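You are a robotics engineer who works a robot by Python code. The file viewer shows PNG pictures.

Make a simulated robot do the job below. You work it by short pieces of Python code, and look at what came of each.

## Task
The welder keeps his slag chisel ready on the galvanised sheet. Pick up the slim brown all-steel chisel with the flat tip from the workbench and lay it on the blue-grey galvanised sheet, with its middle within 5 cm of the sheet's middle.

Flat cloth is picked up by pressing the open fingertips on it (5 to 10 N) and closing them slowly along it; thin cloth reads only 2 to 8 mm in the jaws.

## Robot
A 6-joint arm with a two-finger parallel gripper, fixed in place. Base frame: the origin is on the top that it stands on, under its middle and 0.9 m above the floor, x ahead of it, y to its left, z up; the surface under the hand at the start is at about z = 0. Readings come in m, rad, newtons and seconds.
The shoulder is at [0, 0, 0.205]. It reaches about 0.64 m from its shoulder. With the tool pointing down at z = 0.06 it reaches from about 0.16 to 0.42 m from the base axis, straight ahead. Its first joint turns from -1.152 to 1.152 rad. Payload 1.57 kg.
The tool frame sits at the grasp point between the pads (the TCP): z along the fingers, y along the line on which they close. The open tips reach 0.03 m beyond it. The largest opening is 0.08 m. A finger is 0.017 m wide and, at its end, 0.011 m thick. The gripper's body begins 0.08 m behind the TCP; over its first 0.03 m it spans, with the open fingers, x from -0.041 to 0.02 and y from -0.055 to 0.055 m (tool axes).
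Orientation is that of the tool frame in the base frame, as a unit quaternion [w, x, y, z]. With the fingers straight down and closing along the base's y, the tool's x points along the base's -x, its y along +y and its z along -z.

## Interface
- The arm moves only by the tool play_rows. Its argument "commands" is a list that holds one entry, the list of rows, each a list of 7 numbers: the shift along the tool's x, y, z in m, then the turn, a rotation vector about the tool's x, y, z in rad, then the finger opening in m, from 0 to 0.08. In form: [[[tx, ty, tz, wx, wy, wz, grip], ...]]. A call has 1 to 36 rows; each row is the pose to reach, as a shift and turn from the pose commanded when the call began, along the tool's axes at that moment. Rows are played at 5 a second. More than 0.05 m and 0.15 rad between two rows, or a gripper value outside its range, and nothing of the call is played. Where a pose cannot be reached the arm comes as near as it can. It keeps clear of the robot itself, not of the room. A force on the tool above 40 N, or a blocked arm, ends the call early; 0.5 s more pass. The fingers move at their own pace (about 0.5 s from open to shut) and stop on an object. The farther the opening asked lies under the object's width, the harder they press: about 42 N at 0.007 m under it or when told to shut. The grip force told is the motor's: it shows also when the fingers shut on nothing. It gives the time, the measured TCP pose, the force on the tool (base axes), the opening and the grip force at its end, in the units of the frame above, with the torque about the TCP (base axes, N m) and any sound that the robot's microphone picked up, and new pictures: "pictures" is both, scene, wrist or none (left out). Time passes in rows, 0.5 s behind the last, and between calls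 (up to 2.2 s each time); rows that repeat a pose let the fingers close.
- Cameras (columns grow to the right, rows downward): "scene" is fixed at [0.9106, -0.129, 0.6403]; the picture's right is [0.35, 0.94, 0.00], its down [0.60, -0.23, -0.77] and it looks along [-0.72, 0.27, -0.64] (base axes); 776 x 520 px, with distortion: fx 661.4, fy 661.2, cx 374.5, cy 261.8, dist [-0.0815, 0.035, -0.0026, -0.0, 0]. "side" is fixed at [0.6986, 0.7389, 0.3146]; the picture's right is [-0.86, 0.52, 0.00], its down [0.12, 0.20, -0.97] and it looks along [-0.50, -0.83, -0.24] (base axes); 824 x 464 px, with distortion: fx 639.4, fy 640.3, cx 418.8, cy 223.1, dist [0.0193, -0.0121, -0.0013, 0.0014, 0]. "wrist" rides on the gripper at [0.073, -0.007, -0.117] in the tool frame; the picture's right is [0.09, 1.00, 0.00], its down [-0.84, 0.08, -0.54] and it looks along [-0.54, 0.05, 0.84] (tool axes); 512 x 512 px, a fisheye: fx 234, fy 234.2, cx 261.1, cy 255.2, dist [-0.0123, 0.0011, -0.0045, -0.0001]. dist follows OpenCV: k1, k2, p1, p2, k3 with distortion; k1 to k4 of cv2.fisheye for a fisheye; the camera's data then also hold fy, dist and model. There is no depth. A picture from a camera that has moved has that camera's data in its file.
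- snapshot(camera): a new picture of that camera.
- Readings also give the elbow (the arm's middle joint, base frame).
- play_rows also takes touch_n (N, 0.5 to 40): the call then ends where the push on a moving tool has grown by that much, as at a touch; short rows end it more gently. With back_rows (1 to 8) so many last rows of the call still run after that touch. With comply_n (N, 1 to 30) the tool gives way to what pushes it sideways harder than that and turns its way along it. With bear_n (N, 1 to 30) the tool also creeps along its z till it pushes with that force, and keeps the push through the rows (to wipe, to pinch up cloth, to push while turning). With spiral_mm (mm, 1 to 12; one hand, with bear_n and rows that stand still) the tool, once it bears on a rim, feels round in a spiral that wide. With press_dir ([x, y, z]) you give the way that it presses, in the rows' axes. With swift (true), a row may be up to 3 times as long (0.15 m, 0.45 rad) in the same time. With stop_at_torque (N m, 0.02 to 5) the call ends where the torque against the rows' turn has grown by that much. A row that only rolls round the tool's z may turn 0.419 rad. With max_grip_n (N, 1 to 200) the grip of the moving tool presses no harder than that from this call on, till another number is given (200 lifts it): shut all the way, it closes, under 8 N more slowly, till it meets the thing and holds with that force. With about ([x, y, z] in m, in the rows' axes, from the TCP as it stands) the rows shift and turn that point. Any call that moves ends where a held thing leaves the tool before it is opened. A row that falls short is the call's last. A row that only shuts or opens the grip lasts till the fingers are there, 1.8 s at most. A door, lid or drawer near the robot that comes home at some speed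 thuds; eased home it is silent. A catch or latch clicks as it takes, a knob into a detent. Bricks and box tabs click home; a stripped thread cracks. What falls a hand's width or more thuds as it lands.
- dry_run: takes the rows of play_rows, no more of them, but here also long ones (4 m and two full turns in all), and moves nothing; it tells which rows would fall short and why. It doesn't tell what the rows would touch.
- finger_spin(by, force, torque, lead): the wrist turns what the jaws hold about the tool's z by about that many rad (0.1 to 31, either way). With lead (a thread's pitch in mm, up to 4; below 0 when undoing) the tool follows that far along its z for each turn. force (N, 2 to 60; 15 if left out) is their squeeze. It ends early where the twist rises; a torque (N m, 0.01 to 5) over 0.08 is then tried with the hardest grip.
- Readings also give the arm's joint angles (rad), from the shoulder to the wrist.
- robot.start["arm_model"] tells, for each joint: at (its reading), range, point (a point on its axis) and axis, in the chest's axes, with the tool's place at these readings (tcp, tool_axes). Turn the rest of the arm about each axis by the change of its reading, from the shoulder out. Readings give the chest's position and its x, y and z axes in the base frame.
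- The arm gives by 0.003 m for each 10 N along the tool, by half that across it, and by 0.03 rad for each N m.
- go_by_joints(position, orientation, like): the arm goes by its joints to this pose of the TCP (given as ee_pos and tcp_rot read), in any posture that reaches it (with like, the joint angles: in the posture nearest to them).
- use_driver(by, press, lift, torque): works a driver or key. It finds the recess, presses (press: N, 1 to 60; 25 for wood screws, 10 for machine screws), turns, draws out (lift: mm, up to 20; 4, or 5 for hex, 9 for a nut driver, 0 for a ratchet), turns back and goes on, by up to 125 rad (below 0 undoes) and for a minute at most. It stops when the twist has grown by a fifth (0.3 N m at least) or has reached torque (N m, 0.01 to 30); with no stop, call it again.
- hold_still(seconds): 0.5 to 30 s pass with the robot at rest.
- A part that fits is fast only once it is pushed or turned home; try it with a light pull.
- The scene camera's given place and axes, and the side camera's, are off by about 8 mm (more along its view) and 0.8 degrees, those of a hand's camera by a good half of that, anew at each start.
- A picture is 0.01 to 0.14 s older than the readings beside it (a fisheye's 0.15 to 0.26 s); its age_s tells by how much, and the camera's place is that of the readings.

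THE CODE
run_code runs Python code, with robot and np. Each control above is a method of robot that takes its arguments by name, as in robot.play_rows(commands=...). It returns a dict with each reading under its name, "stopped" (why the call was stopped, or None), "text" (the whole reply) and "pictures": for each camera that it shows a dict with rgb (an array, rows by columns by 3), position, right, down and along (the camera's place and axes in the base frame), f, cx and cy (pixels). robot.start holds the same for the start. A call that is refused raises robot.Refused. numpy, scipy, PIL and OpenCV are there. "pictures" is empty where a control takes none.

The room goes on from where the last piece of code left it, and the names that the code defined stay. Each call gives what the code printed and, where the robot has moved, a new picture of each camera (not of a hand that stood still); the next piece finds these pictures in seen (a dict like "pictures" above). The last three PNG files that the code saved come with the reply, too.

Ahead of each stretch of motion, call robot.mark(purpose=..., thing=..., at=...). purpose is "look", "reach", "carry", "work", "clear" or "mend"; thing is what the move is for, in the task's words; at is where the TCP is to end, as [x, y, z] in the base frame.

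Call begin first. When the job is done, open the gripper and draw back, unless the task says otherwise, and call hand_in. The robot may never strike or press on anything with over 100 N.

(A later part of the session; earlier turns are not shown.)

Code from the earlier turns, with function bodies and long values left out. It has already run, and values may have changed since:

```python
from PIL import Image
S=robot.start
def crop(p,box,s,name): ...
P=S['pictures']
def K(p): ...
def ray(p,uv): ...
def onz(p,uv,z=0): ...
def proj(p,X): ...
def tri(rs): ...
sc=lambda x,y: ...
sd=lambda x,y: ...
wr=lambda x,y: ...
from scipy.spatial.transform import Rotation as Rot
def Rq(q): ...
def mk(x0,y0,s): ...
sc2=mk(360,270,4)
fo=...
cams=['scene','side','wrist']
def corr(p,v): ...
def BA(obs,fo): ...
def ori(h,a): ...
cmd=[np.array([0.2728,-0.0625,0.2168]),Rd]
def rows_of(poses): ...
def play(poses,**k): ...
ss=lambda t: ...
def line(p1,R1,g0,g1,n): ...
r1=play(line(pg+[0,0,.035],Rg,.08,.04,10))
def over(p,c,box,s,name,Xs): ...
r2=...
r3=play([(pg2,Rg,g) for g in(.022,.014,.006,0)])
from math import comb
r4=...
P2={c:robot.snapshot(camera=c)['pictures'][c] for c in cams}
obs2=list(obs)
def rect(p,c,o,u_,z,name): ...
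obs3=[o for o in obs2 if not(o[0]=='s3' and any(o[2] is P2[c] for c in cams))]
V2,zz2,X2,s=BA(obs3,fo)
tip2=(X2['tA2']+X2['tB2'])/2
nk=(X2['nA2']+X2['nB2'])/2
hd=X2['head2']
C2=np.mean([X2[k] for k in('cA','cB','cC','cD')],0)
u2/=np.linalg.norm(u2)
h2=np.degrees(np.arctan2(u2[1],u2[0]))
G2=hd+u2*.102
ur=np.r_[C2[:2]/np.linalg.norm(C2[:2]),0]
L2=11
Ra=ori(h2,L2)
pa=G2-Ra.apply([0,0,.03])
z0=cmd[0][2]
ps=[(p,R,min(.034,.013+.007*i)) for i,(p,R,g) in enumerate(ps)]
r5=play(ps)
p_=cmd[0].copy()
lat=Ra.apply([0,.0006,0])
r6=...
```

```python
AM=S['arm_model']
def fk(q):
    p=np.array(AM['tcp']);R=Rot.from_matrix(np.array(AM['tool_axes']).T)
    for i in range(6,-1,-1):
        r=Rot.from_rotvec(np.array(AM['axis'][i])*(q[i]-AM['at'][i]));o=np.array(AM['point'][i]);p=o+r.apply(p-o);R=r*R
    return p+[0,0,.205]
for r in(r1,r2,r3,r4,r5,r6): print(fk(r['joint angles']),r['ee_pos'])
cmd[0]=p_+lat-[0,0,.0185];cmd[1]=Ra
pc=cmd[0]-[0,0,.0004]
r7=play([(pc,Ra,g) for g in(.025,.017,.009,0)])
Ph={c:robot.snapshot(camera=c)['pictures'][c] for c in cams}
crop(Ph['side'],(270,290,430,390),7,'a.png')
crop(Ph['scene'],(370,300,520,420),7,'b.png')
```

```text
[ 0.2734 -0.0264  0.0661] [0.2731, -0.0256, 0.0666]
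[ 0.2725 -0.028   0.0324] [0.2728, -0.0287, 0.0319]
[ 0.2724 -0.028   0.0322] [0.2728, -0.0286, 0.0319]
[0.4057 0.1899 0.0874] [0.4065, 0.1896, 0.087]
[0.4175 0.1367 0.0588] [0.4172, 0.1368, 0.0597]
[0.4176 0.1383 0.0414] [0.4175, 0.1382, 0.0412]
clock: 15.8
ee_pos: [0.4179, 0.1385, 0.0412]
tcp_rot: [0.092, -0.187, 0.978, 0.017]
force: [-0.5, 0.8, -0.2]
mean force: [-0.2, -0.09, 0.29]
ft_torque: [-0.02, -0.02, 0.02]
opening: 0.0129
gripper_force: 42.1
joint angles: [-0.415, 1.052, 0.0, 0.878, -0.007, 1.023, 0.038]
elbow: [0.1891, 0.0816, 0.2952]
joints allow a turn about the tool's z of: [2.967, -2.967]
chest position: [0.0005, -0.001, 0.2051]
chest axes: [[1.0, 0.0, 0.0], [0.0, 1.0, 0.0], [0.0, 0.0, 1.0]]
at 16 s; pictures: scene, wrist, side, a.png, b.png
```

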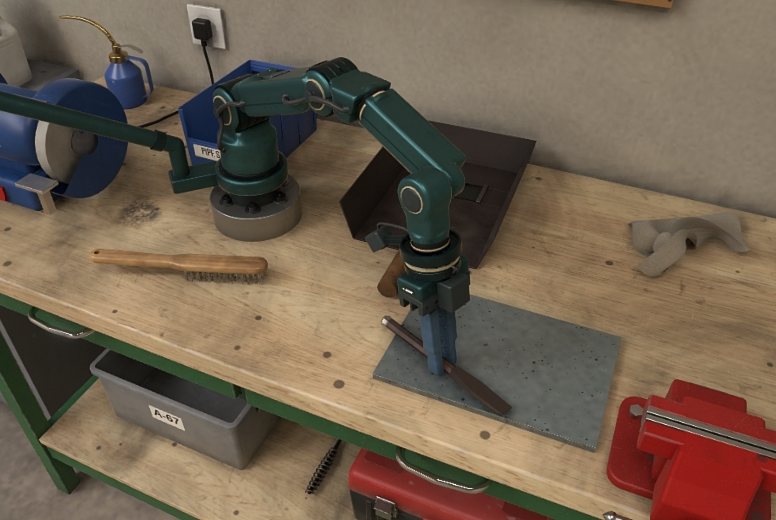

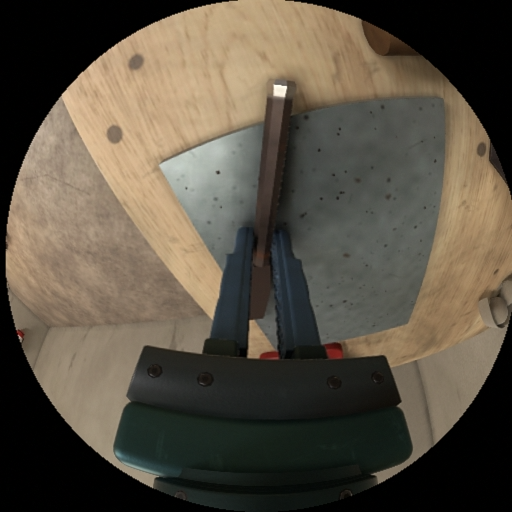

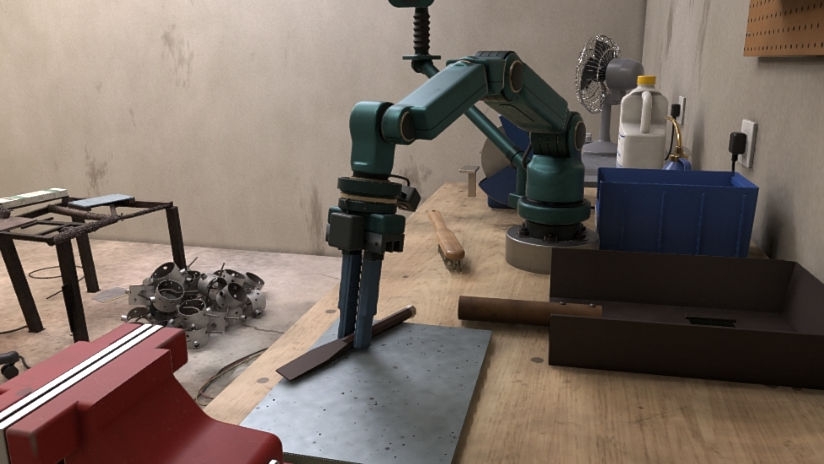

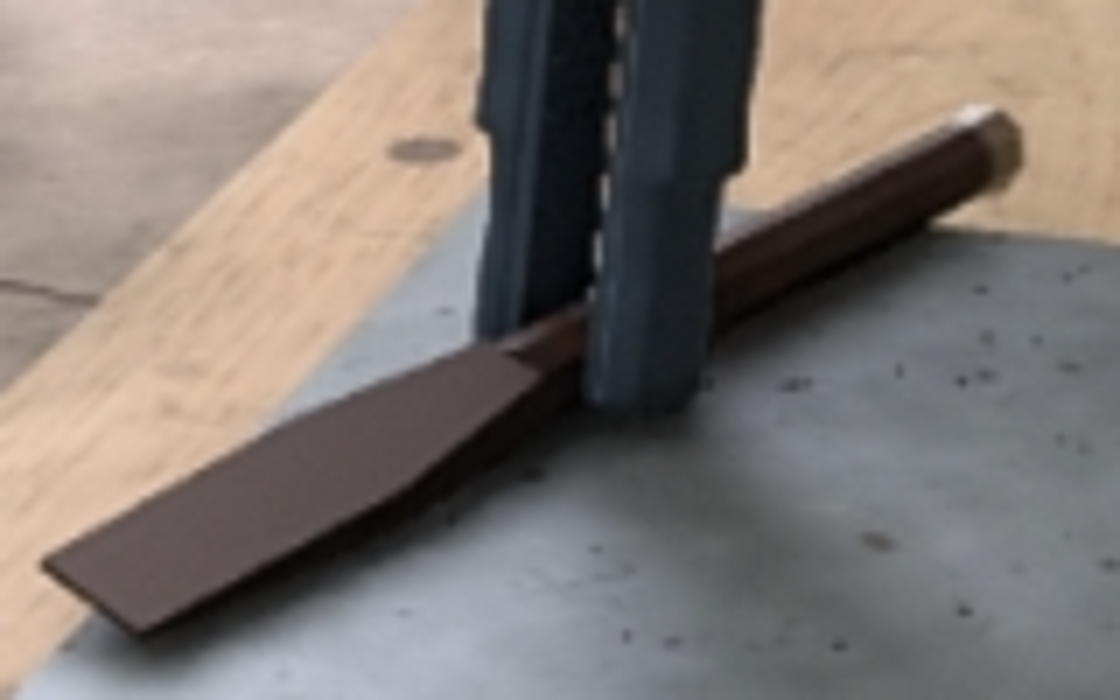

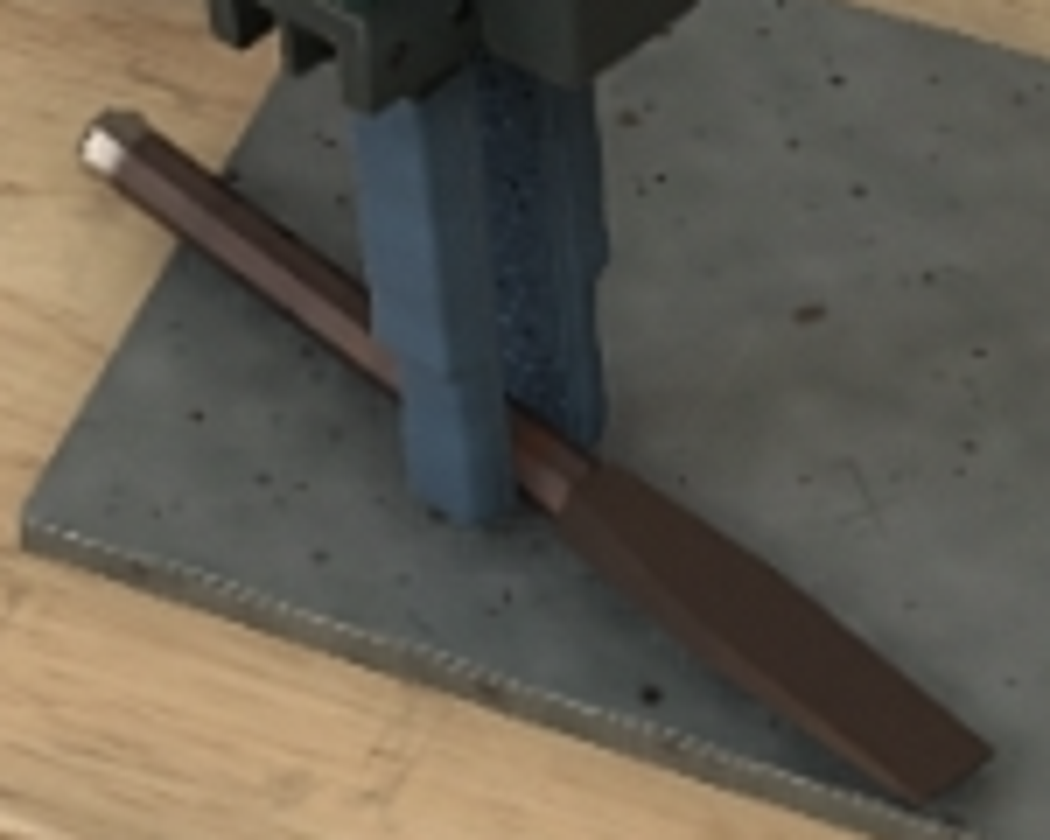

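```python
hb=33;Rb=ori(hb,L2);Gb=C2-ur*.024;pb=Gb-Rb.apply([0,0,.03]);pb[2]=pc[2]
B=[pc,pc+[0,0,.012],(pc+pb)/2+[0,0,.018],pb+[0,0,.012],pb+[0,0,.005]]
N=10;poses=[]
for i in range(1,N+1):
    t=.4*ss(i/N)+.6*i/N;b=[comb(4,k)*t**k*(1-t)**(4-k) for k in range(5)]
    poses.append((sum(c*q for c,q in zip(b,B)),ori(h2+(hb-h2)*(b[2]/2+b[3]+b[4]),L2),0))
d=robot.dry_run(commands=[rows_of(poses+[(pb-[0,0,.002],Rb,0)])]);print(d['text'],pb)
if 'every row is in reach' in d['text']:
    robot.mark(purpose='carry',thing='slim brown all-steel chisel',at=[float(v) for v in pb])
    r8=play(poses)
    crop(robot.snapshot(camera='side')['pictures']['side'],(290,300,470,430),6,'a.png')
```

```text
every row is in reach [0.4078 0.2048 0.0398]
clock: 18.3
ee_pos: [0.4065, 0.2053, 0.0446]
tcp_rot: [0.091, -0.283, 0.954, 0.028]
force: [-0.5, -0.2, -1.3]
ft_torque: [0.01, -0.02, -0.01]
opening: 0.0129
gripper_force: 42.1
joint angles: [-0.552, 1.187, 0.0, 0.571, 0.007, 1.192, -0.028]
elbow: [0.1888, 0.1144, 0.2668]
joints allow a turn about the tool's z of: [2.967, -2.967]
chest position: [0.0005, -0.001, 0.2051]
chest axes: [[1.0, 0.0, 0.0], [0.0, 1.0, 0.0], [0.0, 0.0, 1.0]]
at 18 s; pictures: scene, wrist, side, a.png
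```

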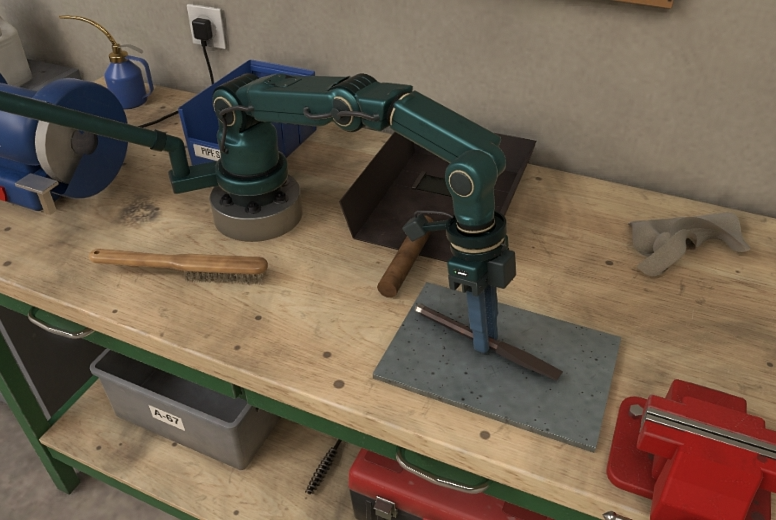

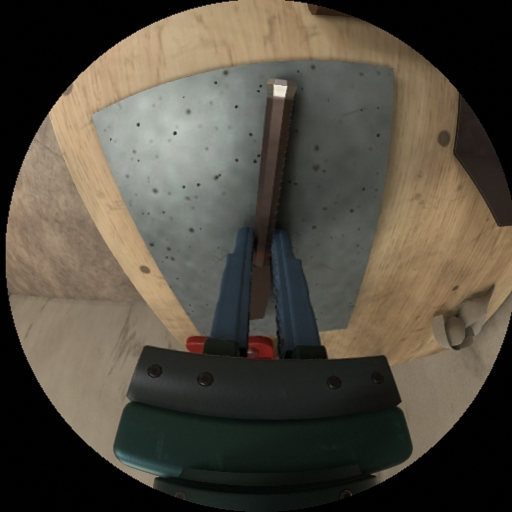

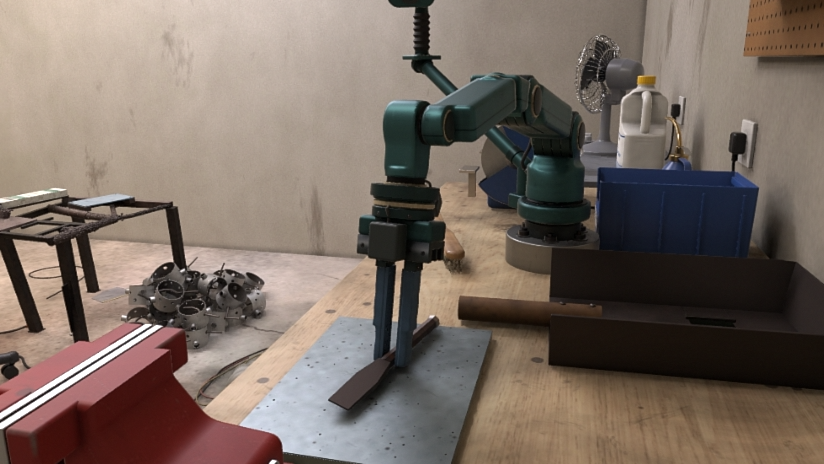

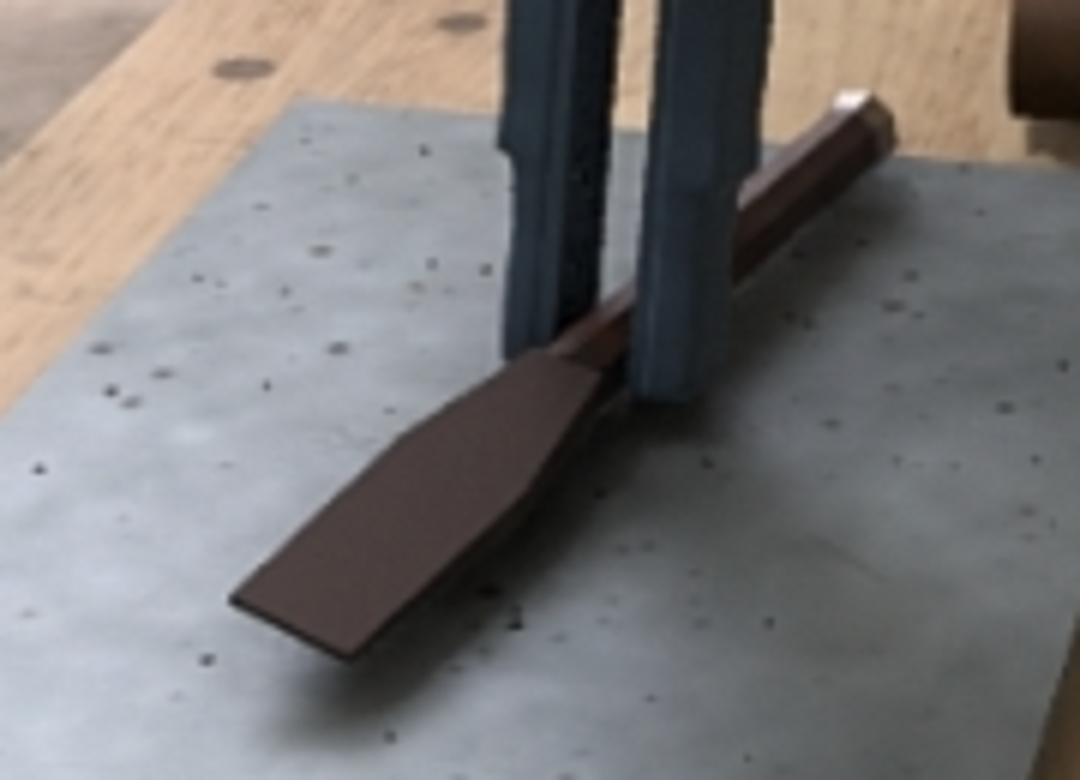

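```python
p_=cmd[0].copy()
r9=play([(p_-[0,0,d],Rb,0) for d in(.0015,.003,.004,.005,.0058)],touch_n=4)
print(fk(r8['joint angles']),fk(r9['joint angles']))
```

```text
clock: 19.6
ee_pos: [0.4076, 0.2049, 0.0397]
tcp_rot: [0.091, -0.283, 0.954, 0.028]
force: [0.4, -0.2, 0.3]
ft_torque: [0.02, 0.02, 0.0]
opening: 0.0129
gripper_force: 41.3
joint angles: [-0.552, 1.194, 0.0, 0.576, 0.007, 1.182, -0.028]
elbow: [0.1863, 0.1138, 0.2682]
joints allow a turn about the tool's z of: [2.967, -2.967]
chest position: [0.0005, -0.001, 0.2051]
chest axes: [[1.0, 0.0, 0.0], [0.0, 1.0, 0.0], [0.0, 0.0, 1.0]]
[0.407  0.2048 0.0449] [0.4069 0.2047 0.0409]
at 20 s; pictures: scene, wrist, side
```

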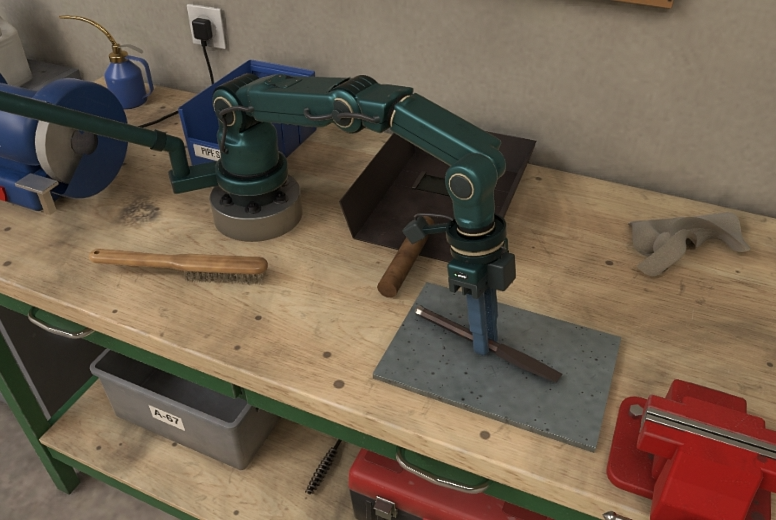

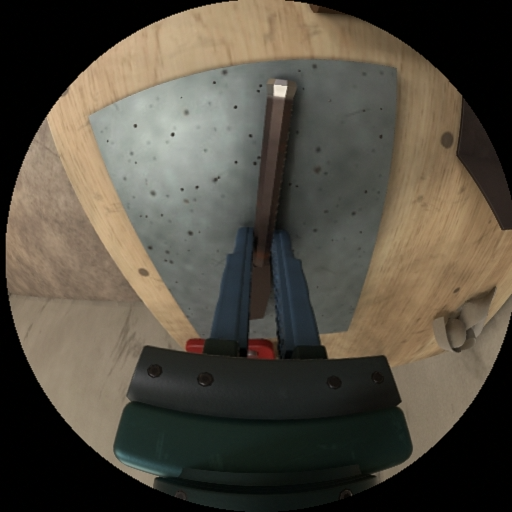

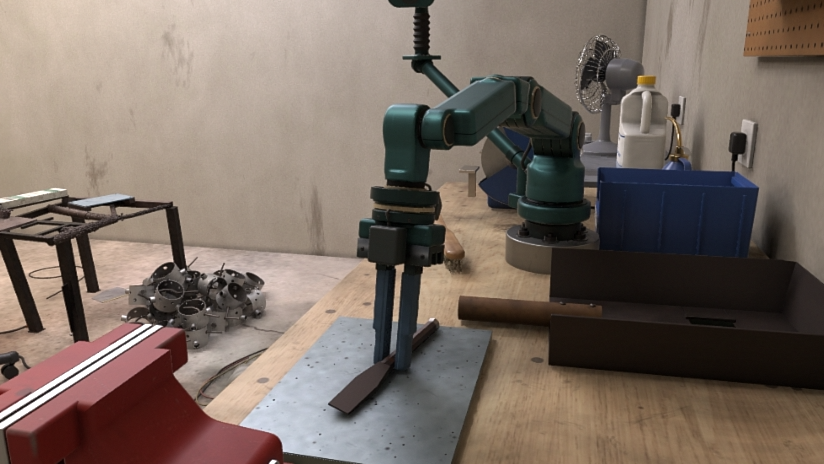

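```python
p_=cmd[0].copy();pe=p_-ur*.05+[0,0,.12]
poses=[(p_,Rb,.017),(p_,Rb,.026),(p_+[0,0,.001],Rb,.036)]+[(p_+[0,0,.001]+(pe-p_)*ss(i/8),Rb,.036+.044*i/8) for i in range(1,9)]
poses=[(p,R,min(g,.08)) for p,R,g in poses]
d=robot.dry_run(commands=[rows_of(poses)]);print(d['text'])
if 'every row is in reach' in d['text']:
    robot.mark(purpose='clear',thing='slim brown all-steel chisel',at=[float(v) for v in poses[-1][0]])
    r10=play(poses)
    Pf={c:robot.snapshot(camera=c)['pictures'][c] for c in cams}
    crop(Pf['scene'],(360,270,640,460),4,'a.png')
    df=np.abs(Pf['scene']['rgb'].astype(int)-P['scene']['rgb']).clip(0,85)*3;Image.fromarray(df.astype('u1')).save('b.png')
```

```text
every row is in reach
clock: 22.5
ee_pos: [0.3603, 0.1822, 0.1598]
tcp_rot: [0.094, -0.283, 0.954, 0.028]
force: [-0.5, 0.2, -0.6]
ft_torque: [0.01, -0.01, 0.0]
opening: 0.0799
gripper_force: 0.1
joint angles: [-0.567, 0.703, 0.0, 0.953, 0.002, 1.288, -0.01]
elbow: [0.1368, 0.0892, 0.3627]
joints allow a turn about the tool's z of: [2.967, -2.967]
chest position: [0.0005, -0.001, 0.2051]
chest axes: [[1.0, 0.0, 0.0], [0.0, 1.0, 0.0], [0.0, 0.0, 1.0]]
at 22 s; pictures: scene, wrist, side, a.png, b.png
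```

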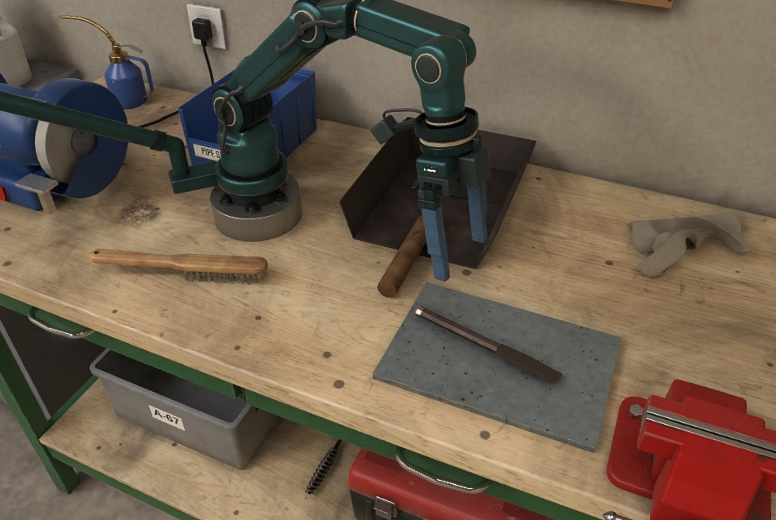

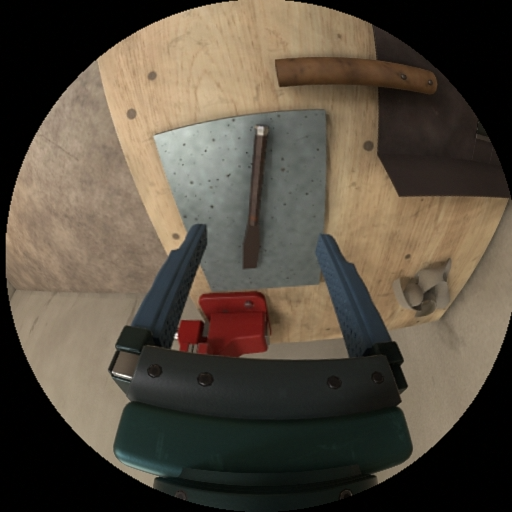

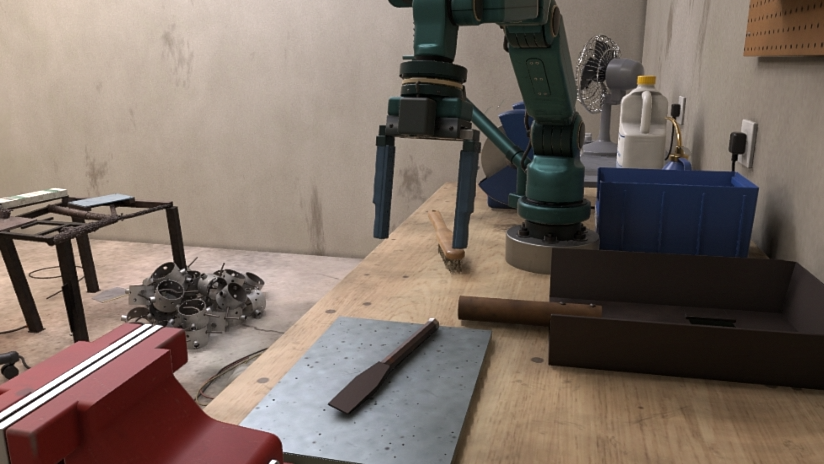

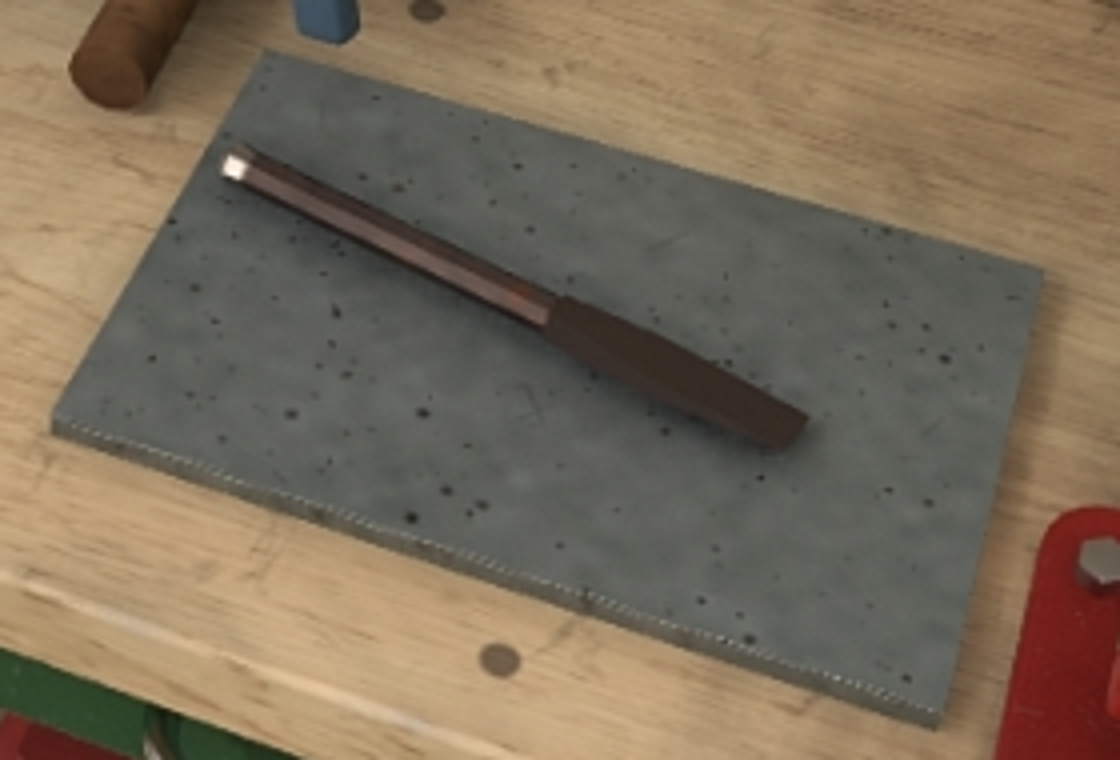

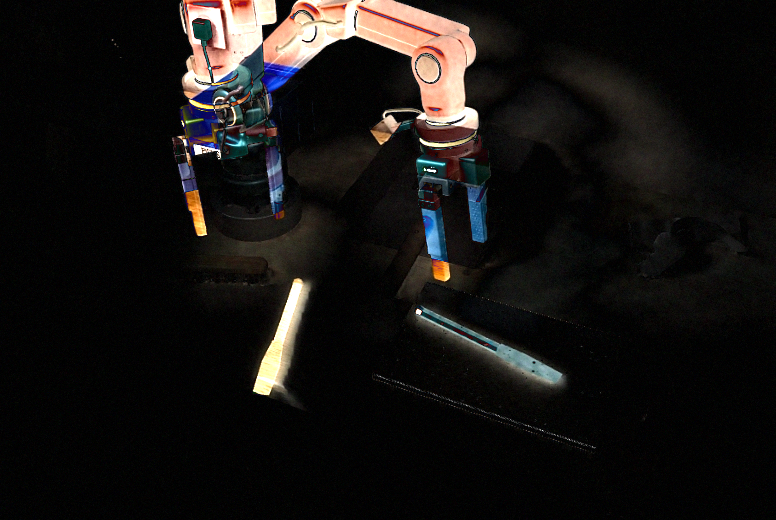

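```python
q=corr(Pf['scene'],V2['scene'])
m=(onz(q,sc2(225,155),zz2[1]+.007)+onz(q,sc2(797,434),zz2[1]+.007))/2
c=np.mean([onz(q,sc2(*a),zz2[1]) for a in((266,48),(53,414),(944,710),(1045,268))],0)
print(m,c,np.linalg.norm((m-c)[:2]))
```

```text
[0.4108 0.2053 0.0148] [0.434  0.2188 0.0078] 0.02682701879379902
at 22 s; pictures: none, as the robot has not moved
```

Request:
hand_in()

```text
Handed in.
```

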